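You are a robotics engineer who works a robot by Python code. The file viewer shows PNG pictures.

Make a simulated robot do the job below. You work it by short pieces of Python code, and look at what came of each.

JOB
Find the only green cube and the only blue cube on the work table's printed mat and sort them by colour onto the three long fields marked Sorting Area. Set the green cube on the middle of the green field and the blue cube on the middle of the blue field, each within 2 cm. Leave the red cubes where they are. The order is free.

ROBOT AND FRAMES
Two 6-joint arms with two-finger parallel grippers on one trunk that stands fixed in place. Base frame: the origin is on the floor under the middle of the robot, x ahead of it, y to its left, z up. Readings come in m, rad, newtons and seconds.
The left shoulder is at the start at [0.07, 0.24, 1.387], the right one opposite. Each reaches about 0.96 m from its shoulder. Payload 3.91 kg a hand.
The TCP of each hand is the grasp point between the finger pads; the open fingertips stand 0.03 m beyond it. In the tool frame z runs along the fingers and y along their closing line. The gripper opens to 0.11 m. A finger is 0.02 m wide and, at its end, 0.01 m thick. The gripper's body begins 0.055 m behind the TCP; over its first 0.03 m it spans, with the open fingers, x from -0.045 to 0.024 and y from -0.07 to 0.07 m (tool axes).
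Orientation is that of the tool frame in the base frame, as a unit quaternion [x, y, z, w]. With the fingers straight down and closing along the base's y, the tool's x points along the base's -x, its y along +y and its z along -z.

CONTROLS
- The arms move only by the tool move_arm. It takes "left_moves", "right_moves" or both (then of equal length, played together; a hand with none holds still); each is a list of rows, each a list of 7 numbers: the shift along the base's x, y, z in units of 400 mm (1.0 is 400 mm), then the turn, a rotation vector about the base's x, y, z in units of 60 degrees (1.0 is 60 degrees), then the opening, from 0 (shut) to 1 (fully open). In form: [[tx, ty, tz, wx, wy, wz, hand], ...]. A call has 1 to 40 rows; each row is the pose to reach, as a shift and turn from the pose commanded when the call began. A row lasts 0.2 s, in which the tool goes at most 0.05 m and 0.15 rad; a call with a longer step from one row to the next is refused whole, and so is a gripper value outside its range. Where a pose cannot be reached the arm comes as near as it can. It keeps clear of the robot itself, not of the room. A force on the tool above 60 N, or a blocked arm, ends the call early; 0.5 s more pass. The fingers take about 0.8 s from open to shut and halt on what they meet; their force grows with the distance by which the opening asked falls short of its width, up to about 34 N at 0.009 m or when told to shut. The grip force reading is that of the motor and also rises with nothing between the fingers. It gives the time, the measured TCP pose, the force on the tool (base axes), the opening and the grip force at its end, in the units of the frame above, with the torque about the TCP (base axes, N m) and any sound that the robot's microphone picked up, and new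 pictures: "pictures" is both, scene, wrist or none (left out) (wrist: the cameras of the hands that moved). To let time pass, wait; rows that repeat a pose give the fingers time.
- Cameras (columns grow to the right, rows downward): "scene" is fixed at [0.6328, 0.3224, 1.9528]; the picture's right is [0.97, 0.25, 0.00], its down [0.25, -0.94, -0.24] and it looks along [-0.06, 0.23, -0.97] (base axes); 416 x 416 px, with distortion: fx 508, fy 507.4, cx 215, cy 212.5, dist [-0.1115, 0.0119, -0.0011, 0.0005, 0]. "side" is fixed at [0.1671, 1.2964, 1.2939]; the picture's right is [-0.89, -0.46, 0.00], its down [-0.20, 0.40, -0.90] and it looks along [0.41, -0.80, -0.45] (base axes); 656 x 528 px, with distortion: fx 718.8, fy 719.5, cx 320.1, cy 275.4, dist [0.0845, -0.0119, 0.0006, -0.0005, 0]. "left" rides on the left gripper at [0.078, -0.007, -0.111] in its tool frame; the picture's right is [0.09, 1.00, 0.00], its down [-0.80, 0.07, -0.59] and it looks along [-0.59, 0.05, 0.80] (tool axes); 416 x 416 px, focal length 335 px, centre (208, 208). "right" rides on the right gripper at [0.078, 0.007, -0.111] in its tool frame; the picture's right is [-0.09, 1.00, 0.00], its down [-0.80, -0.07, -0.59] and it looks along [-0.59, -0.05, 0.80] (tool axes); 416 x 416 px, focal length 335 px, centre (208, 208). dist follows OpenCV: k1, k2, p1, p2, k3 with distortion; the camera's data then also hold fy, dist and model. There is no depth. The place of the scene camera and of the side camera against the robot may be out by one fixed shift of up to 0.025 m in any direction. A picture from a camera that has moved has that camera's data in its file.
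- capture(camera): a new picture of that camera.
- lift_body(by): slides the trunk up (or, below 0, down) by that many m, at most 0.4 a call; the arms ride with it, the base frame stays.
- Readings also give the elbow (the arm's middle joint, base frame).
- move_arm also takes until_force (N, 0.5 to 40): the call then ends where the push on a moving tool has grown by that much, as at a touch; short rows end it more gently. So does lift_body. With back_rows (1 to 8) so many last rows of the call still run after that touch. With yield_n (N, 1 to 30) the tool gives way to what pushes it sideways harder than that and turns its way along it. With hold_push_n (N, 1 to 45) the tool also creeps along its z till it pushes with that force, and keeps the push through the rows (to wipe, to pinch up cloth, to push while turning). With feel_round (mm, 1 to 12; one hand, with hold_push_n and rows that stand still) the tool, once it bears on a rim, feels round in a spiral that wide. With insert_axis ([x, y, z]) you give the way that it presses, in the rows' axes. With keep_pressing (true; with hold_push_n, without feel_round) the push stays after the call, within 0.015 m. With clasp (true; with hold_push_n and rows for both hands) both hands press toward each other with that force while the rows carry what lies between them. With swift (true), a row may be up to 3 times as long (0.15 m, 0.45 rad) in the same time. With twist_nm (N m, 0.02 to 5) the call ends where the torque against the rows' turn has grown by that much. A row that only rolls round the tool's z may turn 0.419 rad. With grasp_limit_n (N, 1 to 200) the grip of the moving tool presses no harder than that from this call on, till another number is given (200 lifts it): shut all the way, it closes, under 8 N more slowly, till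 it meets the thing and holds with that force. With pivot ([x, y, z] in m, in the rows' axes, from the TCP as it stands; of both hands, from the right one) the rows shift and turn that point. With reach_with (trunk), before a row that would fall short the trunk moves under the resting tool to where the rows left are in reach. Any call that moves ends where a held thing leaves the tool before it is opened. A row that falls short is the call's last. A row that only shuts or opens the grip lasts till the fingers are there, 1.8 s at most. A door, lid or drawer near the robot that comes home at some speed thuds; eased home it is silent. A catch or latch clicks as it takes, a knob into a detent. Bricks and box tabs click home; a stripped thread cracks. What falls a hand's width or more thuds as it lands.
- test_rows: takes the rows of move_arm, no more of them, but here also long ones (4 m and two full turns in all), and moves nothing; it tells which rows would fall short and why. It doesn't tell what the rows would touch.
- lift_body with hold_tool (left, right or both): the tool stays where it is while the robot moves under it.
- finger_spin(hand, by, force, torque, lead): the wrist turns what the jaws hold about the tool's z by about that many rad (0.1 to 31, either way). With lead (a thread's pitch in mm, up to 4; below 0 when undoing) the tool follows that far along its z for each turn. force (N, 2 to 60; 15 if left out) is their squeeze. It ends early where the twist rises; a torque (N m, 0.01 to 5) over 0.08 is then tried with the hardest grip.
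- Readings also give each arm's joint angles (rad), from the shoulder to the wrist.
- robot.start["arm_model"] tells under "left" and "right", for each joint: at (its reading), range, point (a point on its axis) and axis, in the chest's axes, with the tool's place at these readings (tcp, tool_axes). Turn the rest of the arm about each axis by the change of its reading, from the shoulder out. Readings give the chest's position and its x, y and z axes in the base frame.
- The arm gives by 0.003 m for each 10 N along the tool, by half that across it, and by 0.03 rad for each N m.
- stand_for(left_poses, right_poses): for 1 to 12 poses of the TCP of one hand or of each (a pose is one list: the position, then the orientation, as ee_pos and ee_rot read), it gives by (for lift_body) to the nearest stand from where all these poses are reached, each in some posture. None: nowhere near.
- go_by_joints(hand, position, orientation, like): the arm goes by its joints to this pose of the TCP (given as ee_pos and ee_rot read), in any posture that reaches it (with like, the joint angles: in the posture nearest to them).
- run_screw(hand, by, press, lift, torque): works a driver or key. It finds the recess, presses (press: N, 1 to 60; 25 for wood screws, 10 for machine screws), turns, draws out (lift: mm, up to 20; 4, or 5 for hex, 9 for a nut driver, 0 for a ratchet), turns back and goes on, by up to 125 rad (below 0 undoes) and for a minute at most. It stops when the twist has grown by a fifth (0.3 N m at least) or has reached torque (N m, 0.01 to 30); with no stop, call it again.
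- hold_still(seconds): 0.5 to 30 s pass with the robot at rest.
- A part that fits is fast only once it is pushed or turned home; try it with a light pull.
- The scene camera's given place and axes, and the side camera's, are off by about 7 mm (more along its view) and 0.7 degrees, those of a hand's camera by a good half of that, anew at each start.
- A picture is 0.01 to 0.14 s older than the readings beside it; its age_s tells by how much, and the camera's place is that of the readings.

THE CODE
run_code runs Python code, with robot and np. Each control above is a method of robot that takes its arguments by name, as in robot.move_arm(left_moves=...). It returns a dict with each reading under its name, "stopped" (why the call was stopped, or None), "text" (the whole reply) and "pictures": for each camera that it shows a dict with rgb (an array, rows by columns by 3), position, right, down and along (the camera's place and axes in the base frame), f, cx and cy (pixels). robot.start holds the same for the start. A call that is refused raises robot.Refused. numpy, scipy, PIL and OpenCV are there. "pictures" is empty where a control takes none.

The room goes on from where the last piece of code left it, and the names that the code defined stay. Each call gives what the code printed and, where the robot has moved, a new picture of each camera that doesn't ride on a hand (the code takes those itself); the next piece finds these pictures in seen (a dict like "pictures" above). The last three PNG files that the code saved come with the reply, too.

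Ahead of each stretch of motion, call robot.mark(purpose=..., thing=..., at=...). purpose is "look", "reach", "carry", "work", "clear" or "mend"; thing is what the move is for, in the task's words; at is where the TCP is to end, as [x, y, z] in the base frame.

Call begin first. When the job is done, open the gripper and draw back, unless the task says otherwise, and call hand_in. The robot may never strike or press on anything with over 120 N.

Request:
begin()

```text
The code runs in /workdir/runs/start0.
clock: 0.0
left_ee_pos: [0.2833, 0.8795, 0.9403]
left_ee_rot: [-0.001, 1.0, 0.0, -0.001]
left_wrist_force: [0.0, 0.1, -0.1]
left_ft_torque: [0.02, 0.02, 0.01]
left_gripper_width: 0.11
left_gripper_force: 0.1
left_joint angles: [-0.312, 1.302, 0.0, 0.855, 1.583, -1.162, -0.757]
left_elbow: [0.0575, 0.6349, 1.2799]
right_ee_pos: [0.5989, -0.239, 0.9593]
right_ee_rot: [0.001, 1.0, -0.002, -0.001]
right_wrist_force: [0.1, 0.7, -0.2]
right_ft_torque: [0.02, 0.0, 0.04]
right_gripper_width: 0.11
right_gripper_force: 0.0
right_joint angles: [0.433, 0.003, 0.0, 1.555, 0.003, -1.986, 0.0]
right_elbow: [0.2597, -0.2401, 1.0222]
trunk travel left (down, up): [-0.882, 0.058]
chest position: [0.0026, 0.0028, 1.3871]
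chest axes: [[1.0, 0.0, -0.0022], [0.0, 1.0, -0.0021], [0.0022, 0.0021, 1.0]]
at 0 s; pictures: scene, side
```

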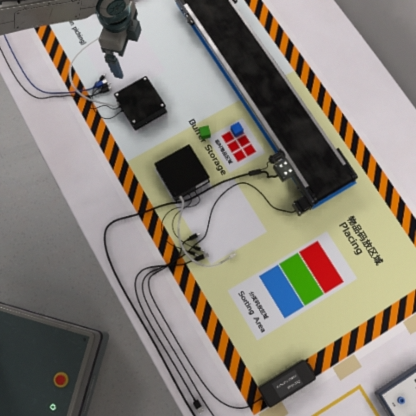

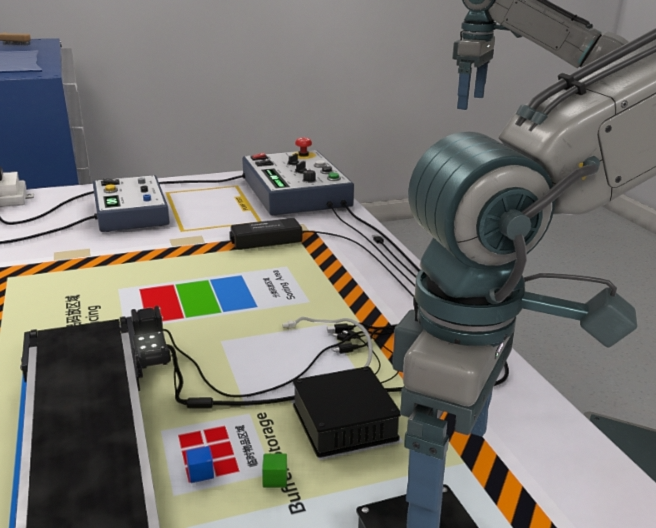

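```python
import cv2, pprint
from PIL import Image
s=robot.start
print(s.keys())
for k,p in s['pictures'].items():
    print(k,{a:b for a,b in p.items() if a!='rgb'})
pprint.pprint(s['arm_model'])
def zoom(p,box,name,k=8):
    im=Image.fromarray(np.asarray(p['rgb']).astype(np.uint8)).crop(box)
    im.resize((im.width*k,im.height*k),Image.BICUBIC).save(name)
P=s['pictures']
zoom(P['scene'],(180,100,280,180),'a.png',10)
zoom(P['side'],(150,400,320,510),'b.png',6)
zoom(P['scene'],(0,0,416,416),'c.png',3)
```

```text
dict_keys(['stopped', 'text', 'clock', 'left_ee_pos', 'left_ee_rot', 'left_wrist_force', 'left_ft_torque', 'left_gripper_width', 'left_gripper_force', 'left_joint angles', 'left_elbow', 'right_ee_pos', 'right_ee_rot', 'right_wrist_force', 'right_ft_torque', 'right_gripper_width', 'right_gripper_force', 'right_joint angles', 'right_elbow', 'trunk travel left (down, up)', 'chest position', 'chest axes', 'pictures', 'arm_model'])
scene {'position': array([0.6328, 0.3224, 1.9528]), 'right': array([0.9674, 0.2531, 0.    ]), 'down': array([ 0.2457, -0.9394, -0.2389]), 'along': array([-0.0605,  0.2311, -0.971 ]), 'f': 508.0, 'cx': 215.0, 'cy': 212.5, 'fy': 507.4, 'dist': array([-0.1115,  0.0119, -0.0011,  0.0005,  0.    ]), 'model': 'radial', 'age_s': 0.045}
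right {'position': array([ 0.52  , -0.2339,  1.0699]), 'right': array([ 0.0866,  0.9962, -0.    ]), 'down': array([ 0.8025, -0.0697,  0.5926]), 'along': array([ 0.5903, -0.0513, -0.8055]), 'f': 335.2, 'cx': 208.0, 'cy': 208.0, 'age_s': 0.028}
left {'position': array([0.2046, 0.8716, 1.0544]), 'right': array([-0.0901,  0.996 , -0.0031]), 'down': array([0.8025, 0.0744, 0.592 ]), 'along': array([ 0.5899,  0.0508, -0.8059]), 'f': 335.2, 'cx': 208.0, 'cy': 208.0, 'age_s': 0.027}
side {'position': array([0.1671, 1.2964, 1.2939]), 'right': array([-0.8889, -0.458 ,  0.    ]), 'down': array([-0.2042,  0.3964, -0.8951]), 'along': array([ 0.41  , -0.7957, -0.4459]), 'f': 718.8, 'cx': 320.1, 'cy': 275.4, 'fy': 719.5, 'dist': array([ 0.0845, -0.0119,  0.0006, -0.0005,  0.    ]), 'model': 'radial', 'age_s': 0.053}
{'left': {'at': [-0.31172, 1.30236, 0.0, 0.85556, 1.58214, -1.16256, -0.75835],
          'axis': [[0.0, -1.0, -0.0021],
                   [0.9525, 0.0006, -0.3046],
                   [0.0, 0.0, 0.0],
                   [-0.2937, -0.2634, -0.9189],
                   [-0.666, -0.6332, 0.3944],
                   [0.689, -0.7248, -0.0001],
                   [-0.002, -0.002, 1.0]],
          'point': [[0.067, 0.1629, 0.0012],
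                    [0.067, 0.2371, 0.0013],
                    [0.0571, 0.3558, -0.0295],
                    [0.0529, 0.6326, -0.1075],
                    [0.1159, 0.7201, -0.1528],
                    [0.279, 0.8751, -0.2493],
                    [0.2791, 0.8753, -0.3043]],
          'range': [[-1.15192, 2.96706],
                    [-0.40143, 2.56563],
                    [0.0, 0.0],
                    [0.03491, 2.51327],
                    [-2.86234, 2.86234],
                    [-2.00713, 2.00713],
                    [-3.00197, 3.00197]],
          'slides': [False, False, False, False, False, False, False],
          'tcp': [0.2794, 0.8755, -0.4393],
          'tool_axes': [[-1.0, -0.0018, -0.002],
                        [-0.0018, 1.0, 0.002],
                        [0.002, 0.002, -1.0]]},
 'right': {'at': [0.43249, 0.00279, 0.0, 1.55526, 0.00384, -1.98653, 0.00052],
           'axis': [[0.0, -1.0, -0.0021],
                    [-0.907, 0.0009, -0.4211],
                    [0.0, 0.0, 0.0],
                    [-0.0012, -1.0, 0.0005],
                    [0.9135, -0.0009, 0.4069],
                    [0.0004, -1.0, -0.0031],
                    [0.0033, 0.0031, -1.0]],
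           'point': [[0.067, -0.1687, 0.0005],
                     [0.067, -0.2429, 0.0003],
                     [0.1188, -0.243, -0.1112],
                     [0.2578, -0.2433, -0.3631],
                     [0.3712, -0.2434, -0.3345],
                     [0.5948, -0.2436, -0.2349],
                     [0.595, -0.2434, -0.2899]],
           'range': [[-1.15192, 2.96706],
                     [-0.40143, 2.56563],
                     [0.0, 0.0],
                     [0.03491, 2.51327],
                     [-2.86234, 2.86234],
                     [-2.00713, 2.00713],
                     [-3.00197, 3.00197]],
           'slides': [False, False, False, False, False, False, False],
           'tcp': [0.5954, -0.243, -0.4249],
           'tool_axes': [[-1.0, 0.0001, -0.0033],
                         [0.0001, 1.0, 0.0031],
                         [0.0033, 0.0031, -1.0]]}}
at 0 s; pictures: a.png, b.png, c.png
```

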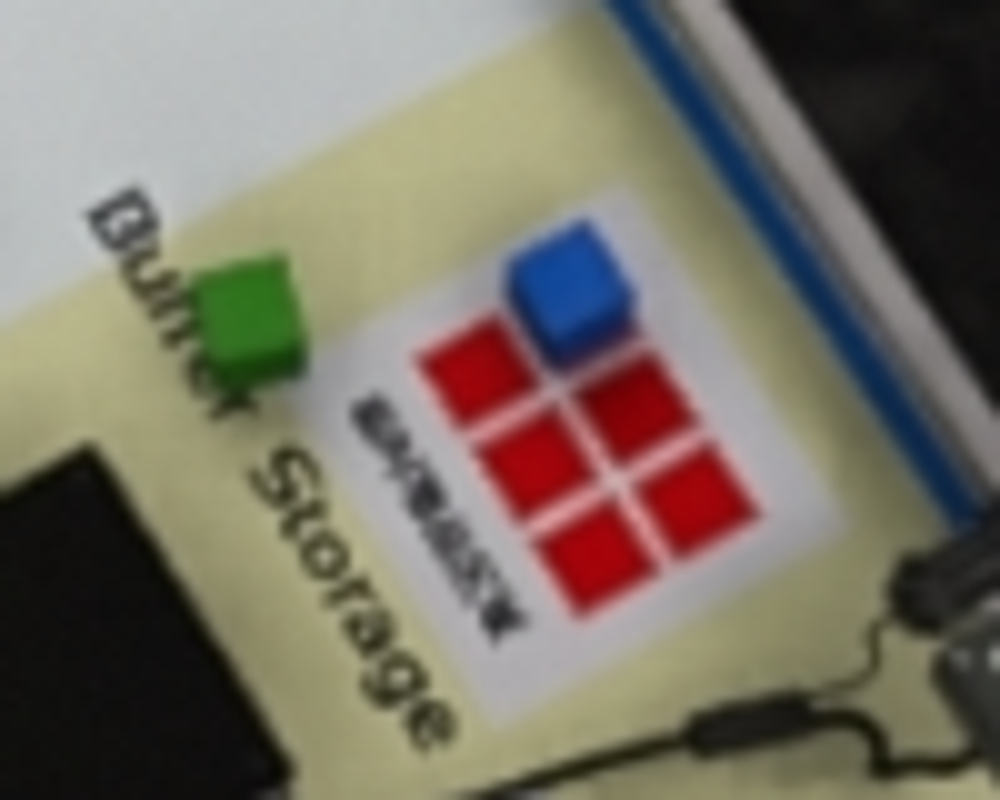

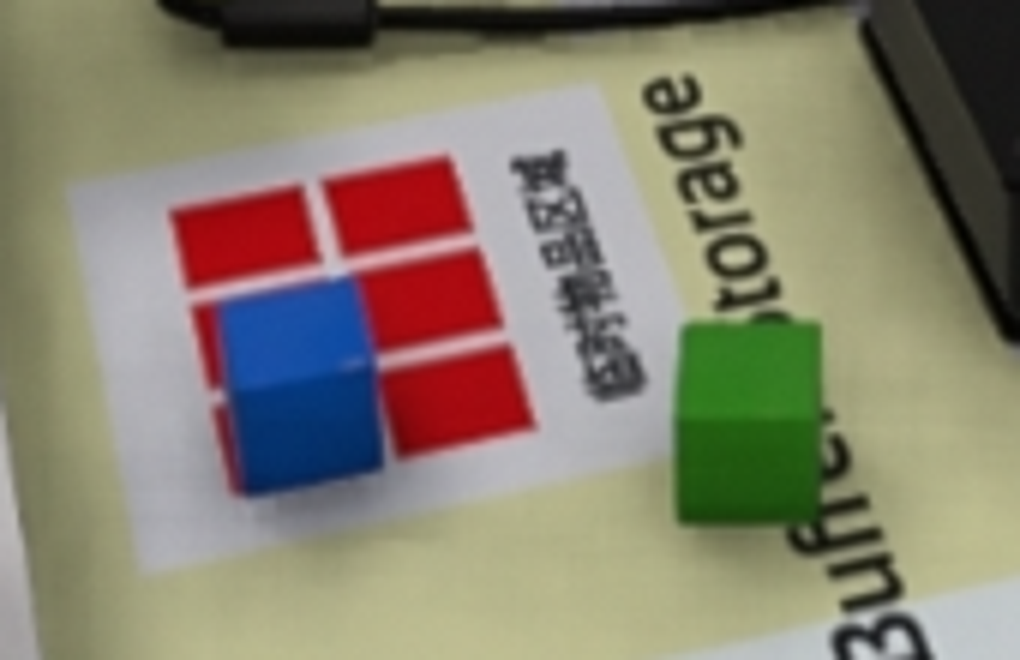

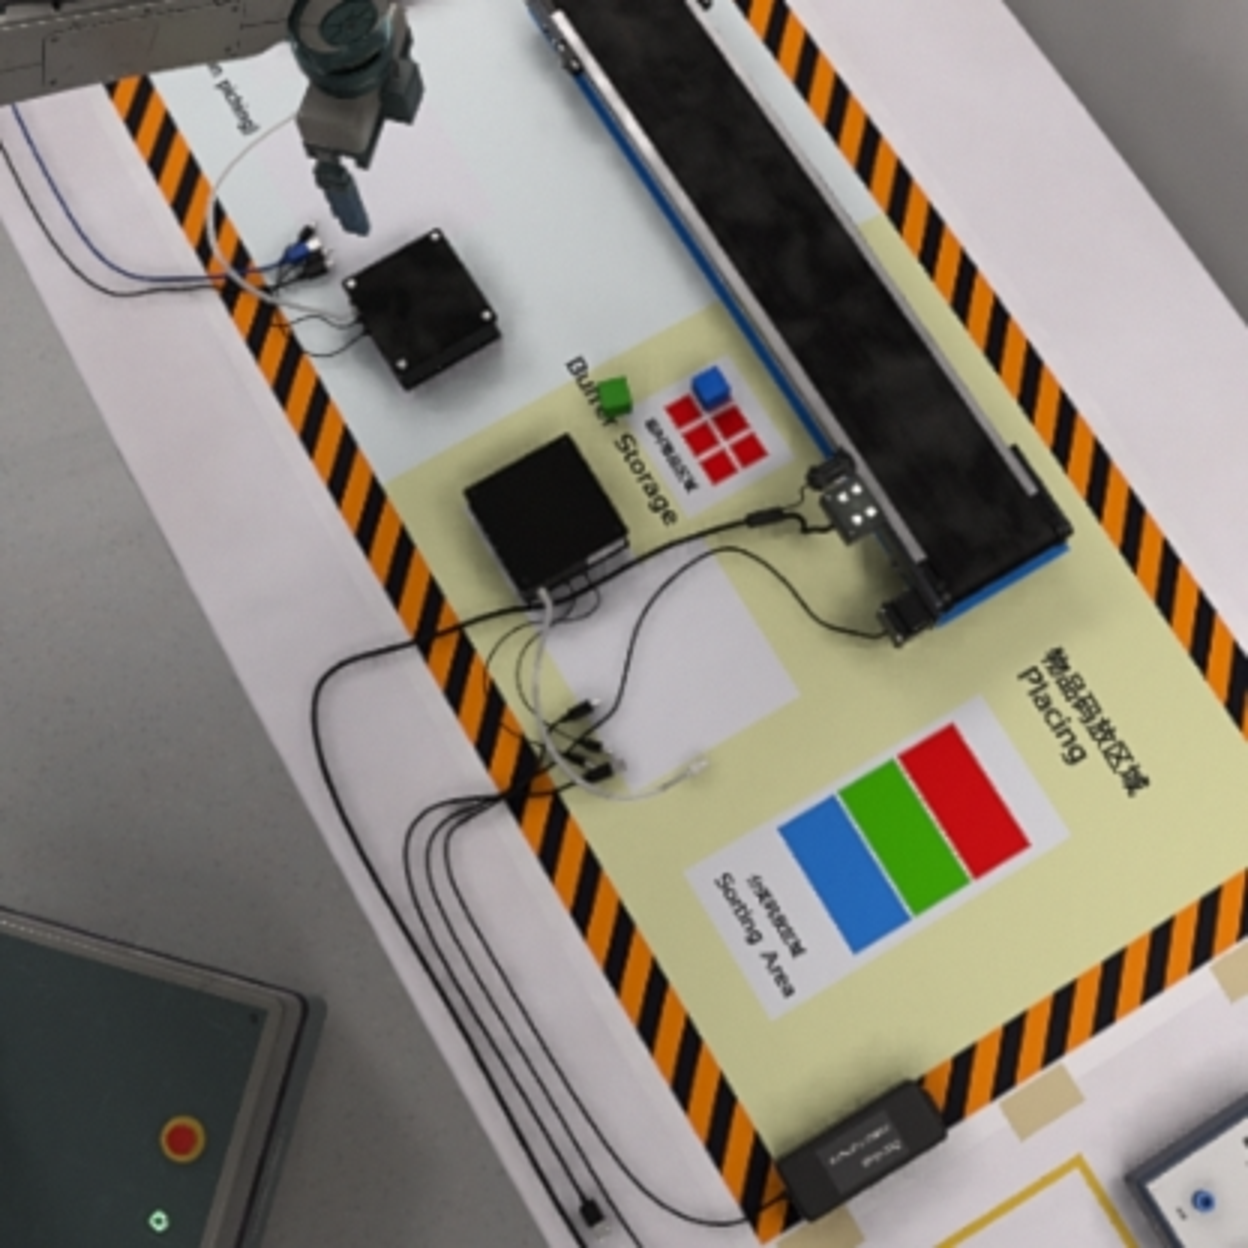

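```python
def ray(p,u,v):
    K=np.array([[p['f'],0,p['cx']],[0,p.get('fy',p['f']),p['cy']],[0,0,1.]])
    d=np.array(p.get('dist',np.zeros(5)),float)
    x,y=cv2.undistortPoints(np.array([[[u,v]]],float),K,d)[0,0]
    r=np.array(p['right'])*x+np.array(p['down'])*y+np.array(p['along'])
    return np.array(p['position'],float),r/np.linalg.norm(r)
def proj(p,X):
    X=np.atleast_2d(X)-p['position']
    R=np.array([p['right'],p['down'],p['along']])
    K=np.array([[p['f'],0,p['cx']],[0,p.get('fy',p['f']),p['cy']],[0,0,1.]])
    return cv2.projectPoints((X@R.T).reshape(-1,1,3),np.zeros(3),np.zeros(3),K,np.array(p.get('dist',np.zeros(5)),float))[0][:,0]
def tri(rays):
    A=np.zeros((3,3));b=np.zeros(3)
    for o,d in rays:
        M=np.eye(3)-np.outer(d,d);A+=M;b+=M@o
    X=np.linalg.solve(A,b)
    return X,[float(np.linalg.norm(np.cross(X-o,d))) for o,d in rays]
def onz(p,u,v,z):
    o,d=ray(p,u,v);return o+d*(z-o[2])/d[2]
np.set_printoptions(precision=4,suppress=True)
a=lambda x,y:(180+x/10-.5,100+y/10-.5)
b=lambda x,y:(150+x/6-.5,400+y/6-.5)
prs={'gtop':(a(247,308),b(748,370)),'btop':(a(568,278),b(297,333)),
'r1':(a(412,358),b(538,428)),'r2':(a(582,620),b(450,153)),'r3':(a(764,515),b(168,211)),'w1':(a(500,730),b(597,85)),'w2':(a(852,530),b(66,185)),'w3':(a(625,180),b(142,577))}
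for k,(q,r) in prs.items(): print(k,*tri([ray(P['scene'],*q),ray(P['side'],*r)]))
zoom(P['left'],(0,0,416,416),'a.png',2)
zoom(P['right'],(0,0,416,416),'b.png',2)
zoom(P['side'],(0,0,656,528),'c.png',2)
```

```text
gtop [0.4802 0.7958 0.7848] [0.0011361913702477358, 0.0011361913702473332]
btop [0.5552 0.8235 0.7852] [0.0009977710519880917, 0.000997771051988034]
r1 [0.5206 0.8026 0.7612] [0.00138794207261491, 0.0013879420726145438]
r2 [0.5786 0.7455 0.7611] [0.0017058122897622076, 0.0017058122897623915]
r3 [0.6162 0.7841 0.7613] [0.001294838198716354, 0.0012948381987164849]
w1 [0.5657 0.7129 0.7596] [0.0018391477292734348, 0.0018391477292734842]
w2 [0.6386 0.7861 0.7608] [0.0010585062234982044, 0.0010585062234982285]
w3 [0.5608 0.8634 0.7611] [0.00140977186769247, 0.001409771867692157]
at 0 s; pictures: a.png, b.png, c.png
```

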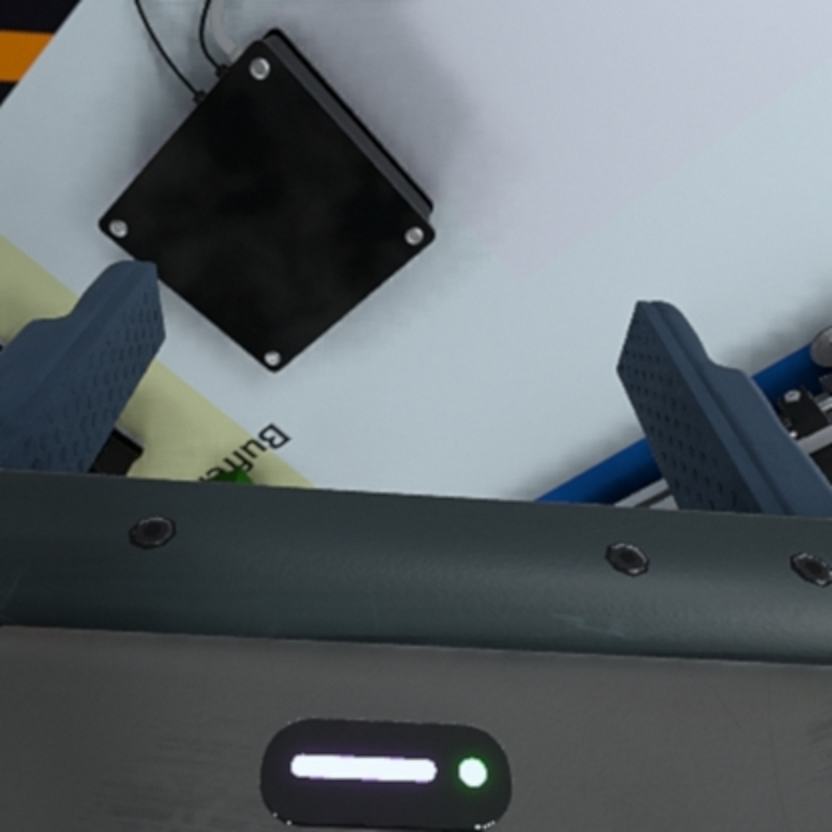

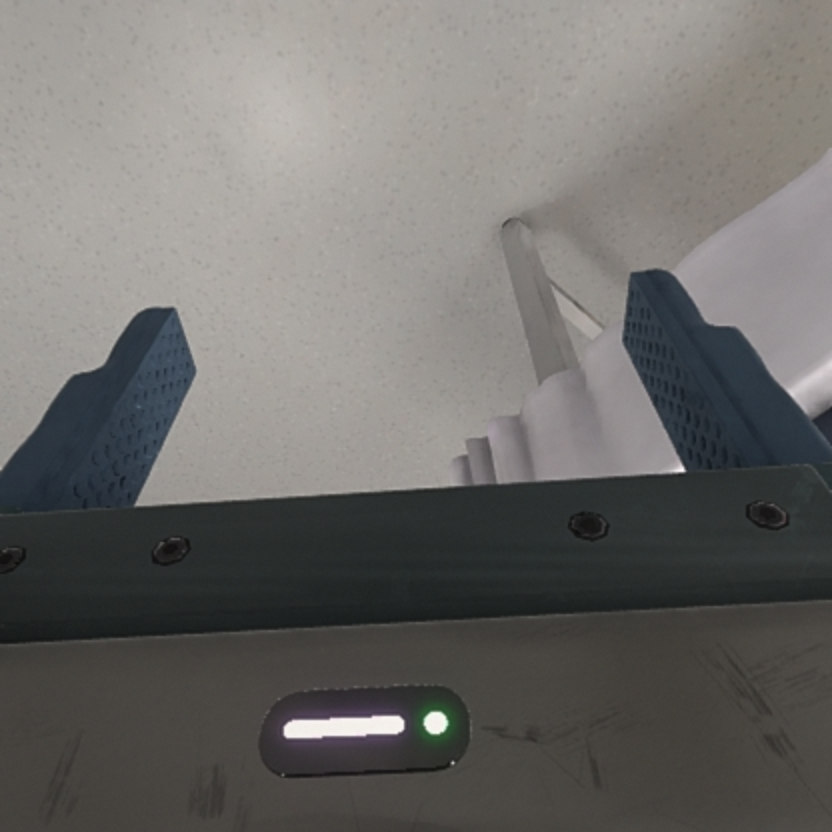

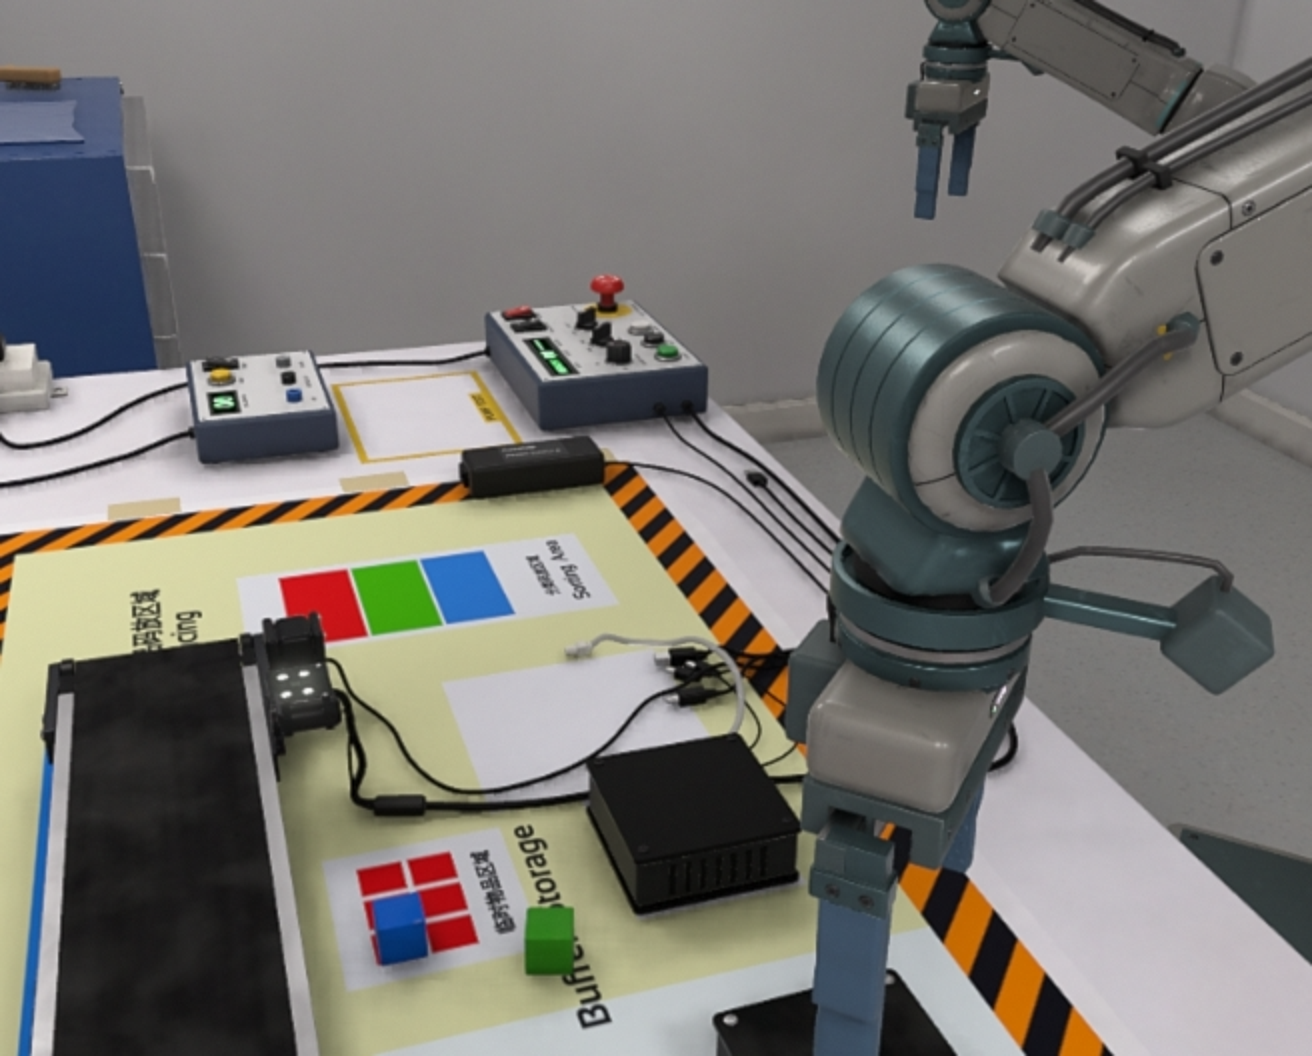

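```python
def avg(cam,n=8):
    ps=[robot.capture(camera=cam)['pictures'][cam] for _ in range(n)]
    p=dict(ps[-1]);p['rgb']=np.mean([q['rgb'] for q in ps],0).round().astype(np.uint8);return p
S0=avg('scene');D0=avg('side');L0=avg('left')
zoom(S0,(85,30,185,140),'a.png',10)
zoom(D0,(110,255,320,345),'b.png',6)
zoom(S0,(220,220,370,350),'c.png',8)
```

```text
at 0 s; pictures: a.png, b.png, c.png
```

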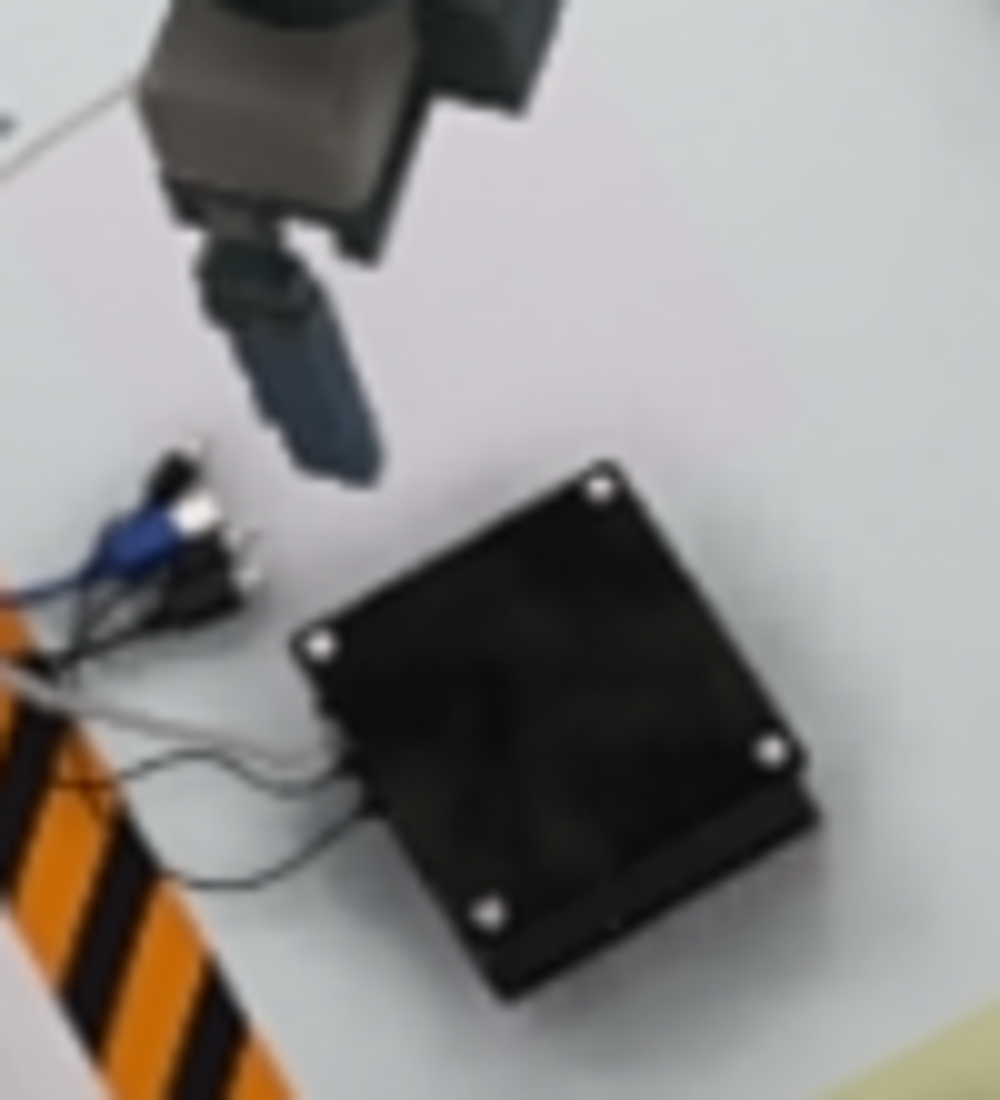

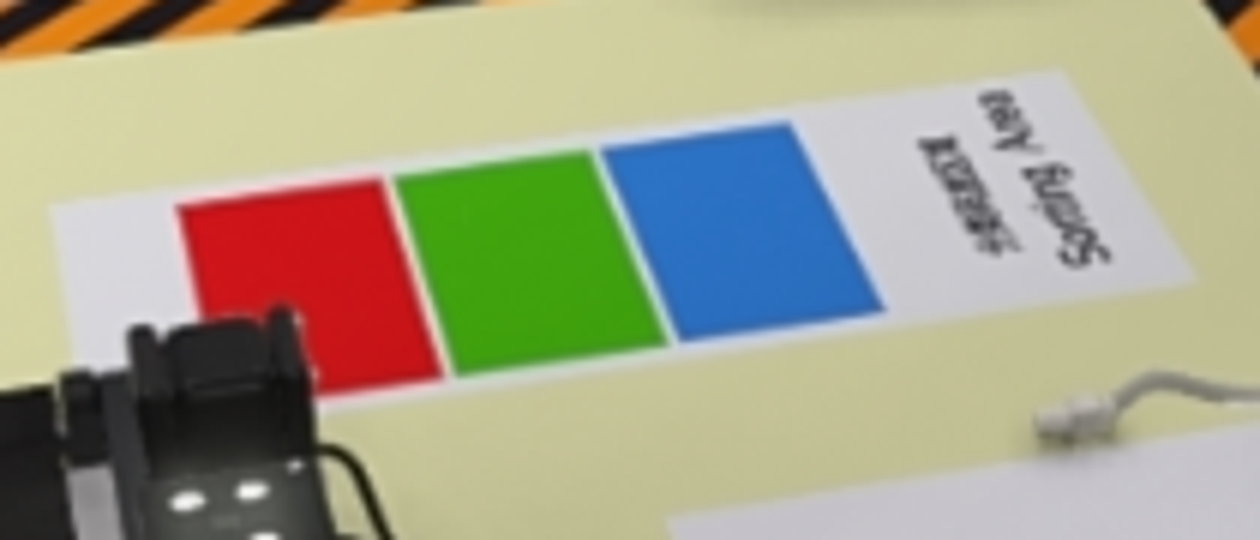

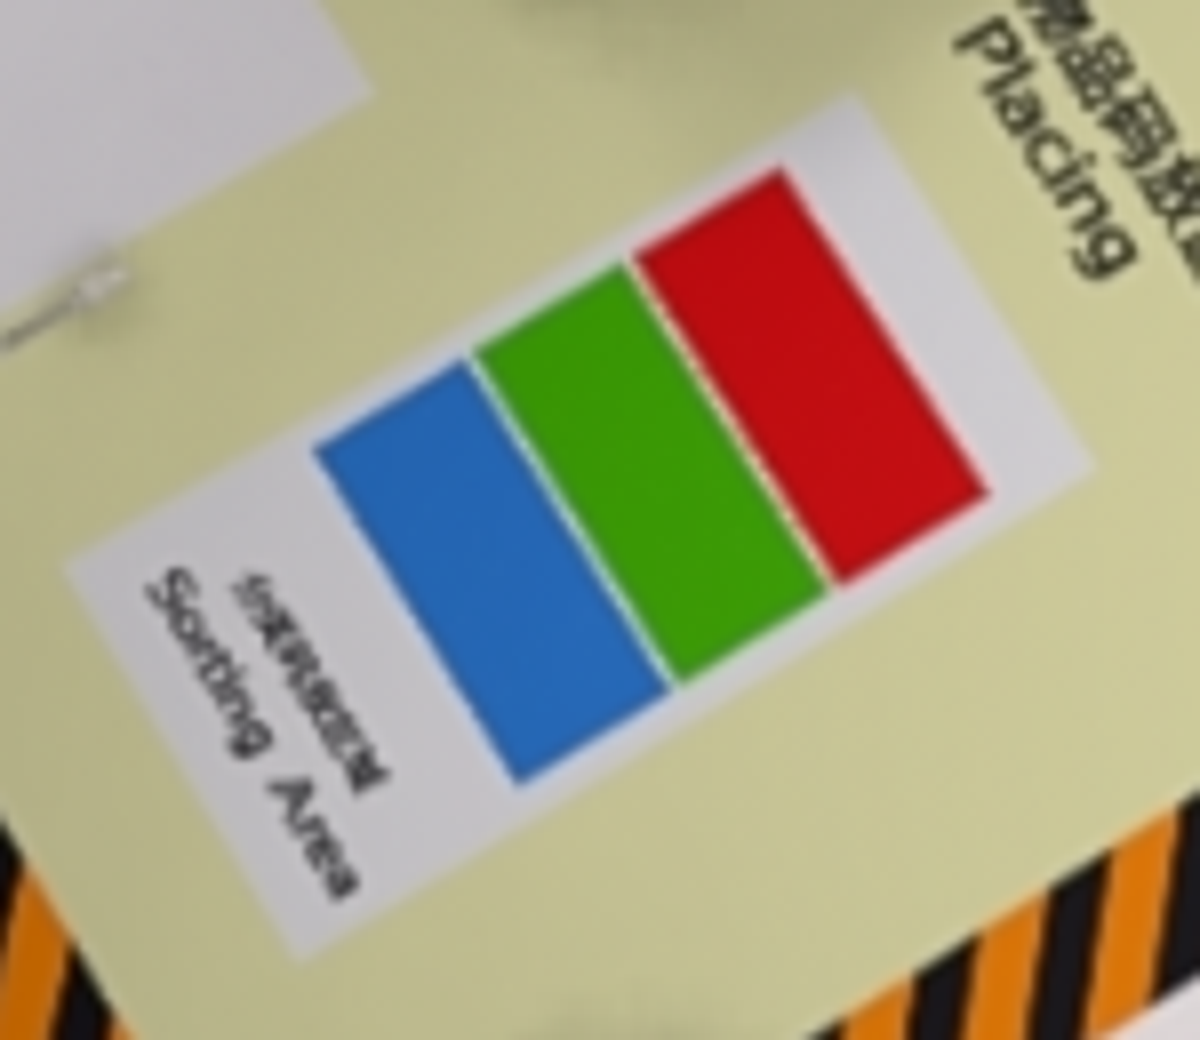

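```python
c=lambda x,y:(220+x/8-.5,220+y/8-.5)
d=lambda x,y:(110+x/6-.5,255+y/6-.5)
fp={'b1':(c(312,451),d(887,312)),'b2':(c(462,357),d(680,343)),'b3':(c(672,689),d(599,148)),'b4':(c(519,789),d(790,121)),
'g1':(c(473,353),d(669,346)),'g2':(c(622,260),d(455,377)),'g3':(c(829,591),d(393,176)),'g4':(c(681,686),d(589,149)),
'w1':(c(63,567),d(1198,282)),'w2':(c(301,966),d(1061,69)),'w3':(c(1098,464),d(48,205))}
F={}
for k,(q,r) in fp.items():
    F[k],e=tri([ray(S0,*q),ray(D0,*r)]);print(k,F[k],e)
print('blue',np.mean([F['b%d'%i] for i in (1,2,3,4)],0),'green',np.mean([F['g%d'%i] for i in (1,2,3,4)],0))
e=lambda x,y:(85+x/10-.5,30+y/10-.5)
h=lambda x,y:(x/2-.5,y/2-.5)
scr=[(e(320,646),h(259,69),h(890,980)),(e(599,486),h(414,236),None),(e(771,749),h(272,358),h(730,1020)),(e(488,913),h(118,229),None)]
for q,l,sd in scr:
    print('screw scene-left',*tri([ray(S0,*q),ray(L0,*l)]))
print(tri([ray(S0,*e(771,749)),ray(D0,*h(730,1020))]))
print(tri([ray(S0,*e(488,913)),ray(D0,*h(890,980))]))
print('right tips',proj(D0,[[0.5989,-0.239+.06,0.9293],[0.5989,-0.239-.06,0.9293]])*2+1)
print('left tips',proj(D0,[[0.2833,0.8795-.06,0.9103]])*2+1,(proj(S0,[[0.2833,0.8795-.06,0.9103]])+.5-[85,30])*10)
# cube yaw
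for nm,pts in (('g',[(197,272),(283,252),(302,338),(217,360)]),('b',[(508,262),(583,216),(630,290),(553,337)])):
    X=np.array([onz(S0,*a(*q),.785) for q in pts]);print(nm,X,[np.degrees(np.arctan2(*(X[(i+1)%4]-X[i])[[1,0]])).round(1) for i in range(4)])
for nm,pts in (('g',[(681,322),(821,322),(821,419),(675,419)]),('b',[(218,295),(356,274),(377,369),(232,392)])):
    X=np.array([onz(D0,*b(*q),.785) for q in pts]);print(nm,X,[np.degrees(np.arctan2(*(X[(i+1)%4]-X[i])[[1,0]])).round(1) for i in range(4)],[np.linalg.norm(X[(i+1)%4]-X[i]).round(4) for i in range(4)])
t=lambda x,y:(x/3-.5,y/3-.5)
print('sensor',tri([ray(S0,*t(856,504)),ray(D0,*h(295,684))]))
print('box top',tri([ray(S0,*t(567,434)),ray(D0,*h(637,857))]))
print('conv end',tri([ray(S0,*t(922,560)),ray(D0,*h(250,665))]))
zoom(S0,(170,60,370,230),'a.png',6)
zoom(D0,(0,290,300,528),'b.png',4)
```

```text
b1 [0.6955 0.4829 0.7601] [0.0009920773685947117, 0.000992077368594572]
b2 [0.7322 0.5212 0.7607] [0.0006216473602282052, 0.0006216473602283132]
b3 [0.8135 0.4413 0.761 ] [0.001053536627842758, 0.0010535366278425608]
b4 [0.7769 0.4023 0.7603] [0.0009769946140619006, 0.0009769946140616914]
g1 [0.7348 0.5231 0.7602] [0.0010315830761869987, 0.001031583076187057]
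g2 [0.7717 0.5613 0.7611] [0.0007850421396836386, 0.0007850421396834378]
g3 [0.8524 0.4806 0.7612] [0.0007219696130575723, 0.0007219696130576615]
g4 [0.8159 0.4428 0.7608] [0.0011107581794168432, 0.0011107581794168515]
w1 [0.633  0.4316 0.7594] [0.0010531541010950615, 0.001053154101095046]
w2 [0.7275 0.3376 0.7595] [0.0011893396684721175, 0.0011893396684720483]
w3 [0.9222 0.5366 0.7619] [0.0009573001691841036, 0.0009573001691841823]
blue [0.7545 0.4619 0.7605] green [0.7937 0.5019 0.7608]
screw scene-left [0.2479 0.8239 0.8123] [0.001231084244652961, 0.0012310842446529445]
screw scene-left [0.3012 0.8813 0.811 ] [0.003766184033443148, 0.003766184033442877]
screw scene-left [0.3626 0.8247 0.8069] [0.003398390520367612, 0.003398390520367549]
screw scene-left [0.3086 0.7671 0.8076] [0.0013311407060536034, 0.0013311407060533661]
(array([0.3622, 0.8299, 0.8012]), [0.0008593995906000379, 0.0008593995905998861])
(array([0.3059, 0.7703, 0.8003]), [0.0016700356216594206, 0.0016700356216592187])
right tips [[920.3309 219.9813]
 [953.6145 196.379 ]]
left tips [[919.8161 868.2774]] [[376.5148 501.9157]]
g [[0.4667 0.8024 0.785 ]
 [0.4859 0.813  0.785 ]
 [0.4964 0.792  0.785 ]
 [0.4776 0.781  0.785 ]] [np.float64(28.8), np.float64(-63.6), np.float64(-149.8), np.float64(117.0)]
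b [[0.5406 0.8245 0.785 ]
 [0.5556 0.8413 0.785 ]
 [0.5716 0.8249 0.785 ]
 [0.5562 0.8079 0.785 ]] [np.float64(48.2), np.float64(-45.5), np.float64(-132.1), np.float64(133.3)]
g [[0.4958 0.7902 0.785 ]
 [0.4739 0.779  0.785 ]
 [0.4616 0.8004 0.785 ]
 [0.4839 0.8117 0.785 ]] [np.float64(-153.0), np.float64(119.7), np.float64(27.0), np.float64(-60.9)] [np.float64(0.0247), np.float64(0.0246), np.float64(0.0249), np.float64(0.0246)]
b [[0.5728 0.821  0.785 ]
 [0.5543 0.8055 0.785 ]
 [0.5365 0.8243 0.785 ]
 [0.5554 0.8403 0.785 ]] [np.float64(-139.9), np.float64(133.3), np.float64(40.2), np.float64(-47.8)] [np.float64(0.0242), np.float64(0.0259), np.float64(0.0247), np.float64(0.0259)]
sensor (array([0.6921, 0.7328, 0.8362]), [0.0007956681068354645, 0.0007956681068357038])
box top (array([0.4549, 0.7449, 0.8007]), [0.0009825483573341228, 0.000982548357333987])
conv end (array([0.7525, 0.7068, 0.8192]), [0.0015056230549804926, 0.0015056230549804098])
at 0 s; pictures: a.png, b.png
```

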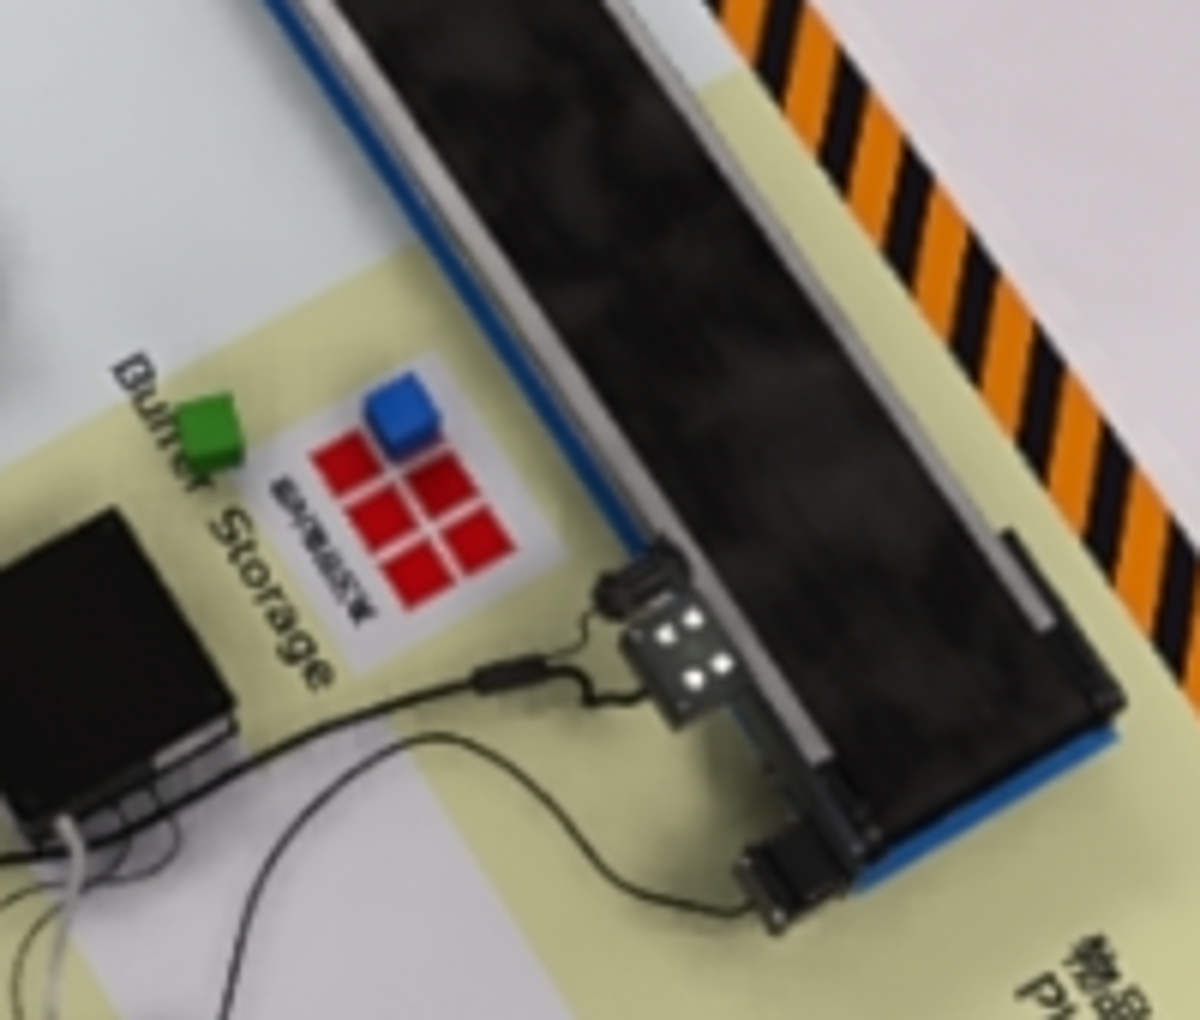

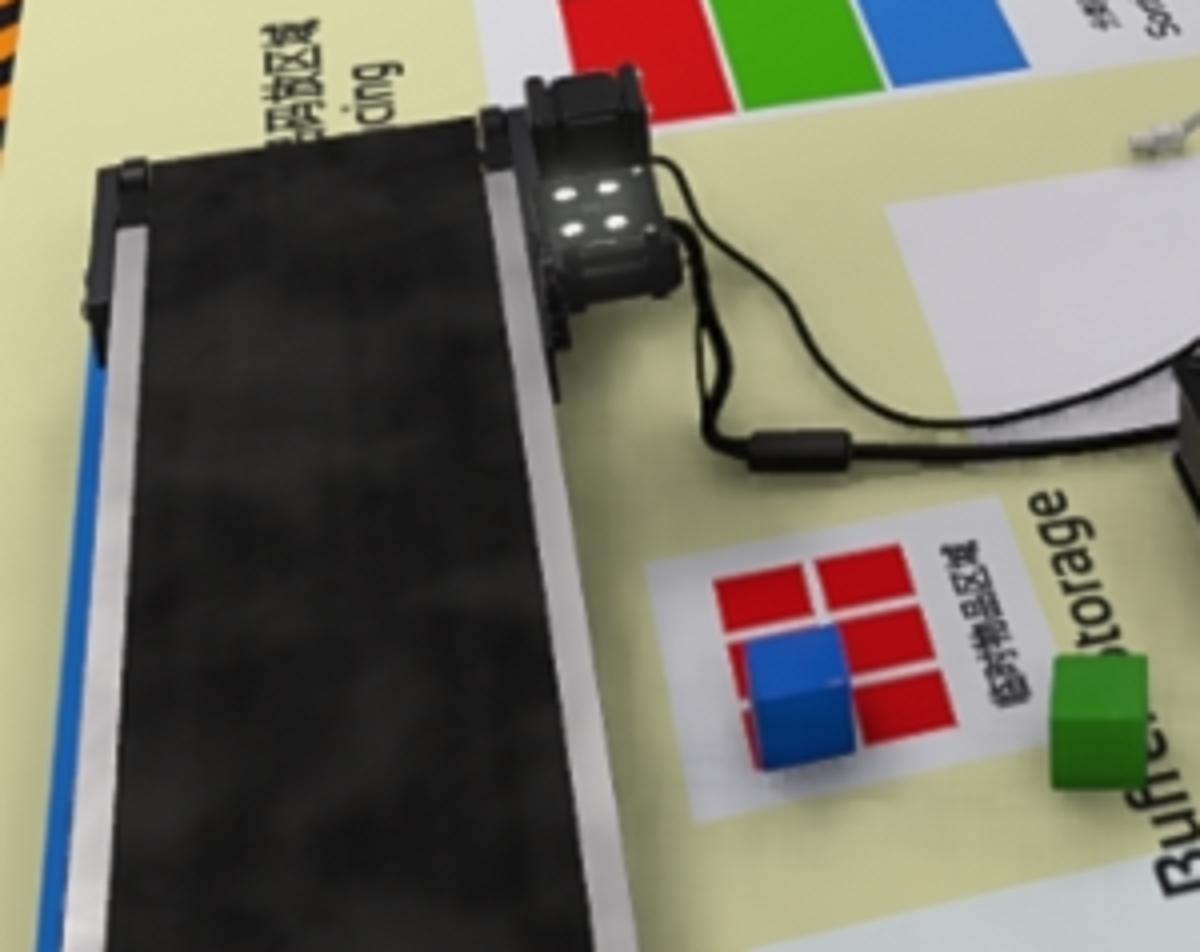

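```python
from scipy.optimize import least_squares
from scipy.spatial.transform import Rotation as Rot
Xs=np.array([onz(S0,*q,.801) for q,l,_ in scr]);U=np.array([l for q,l,_ in scr])
r=least_squares(lambda t:(proj(L0,Xs+t)-U).ravel(),np.zeros(3));print(r.x,r.fun)
def quat(yaw,tilt=0):
    return (Rot.from_euler('z',yaw,degrees=True)*Rot.from_euler('y',-tilt,degrees=True)*Rot.from_quat([0,1,0,0])).as_quat()
for nm,p,ys in (('g',[.48,.796,.79],(28,-62)),('b',[.555,.823,.79],(43,-47)),('gf',[.794,.502,.79],(45,28,0,-45)),('bf',[.755,.462,.79],(45,0,-45))):
    for y in ys:
        print(nm,y,robot.stand_for(left_poses=[p+list(quat(y)),[p[0],p[1],.9]+list(quat(y))])['text'])
zoom(D0,(390,330,560,528),'a.png',5)
```

```text
[ 0.0055 -0.0106 -0.0078] [-0.3648  0.4522  0.4148  0.0602  0.2816 -0.1832 -0.2434 -0.4157]
g 28 by: -0.3
g -62 by: -0.3
b 43 by: None
b -47 by: None
gf 45 by: None
gf 28 by: None
gf 0 by: None
gf -45 by: None
bf 45 by: None
bf 0 by: None
bf -45 by: None
at 0 s; pictures: scene, side, a.png
```

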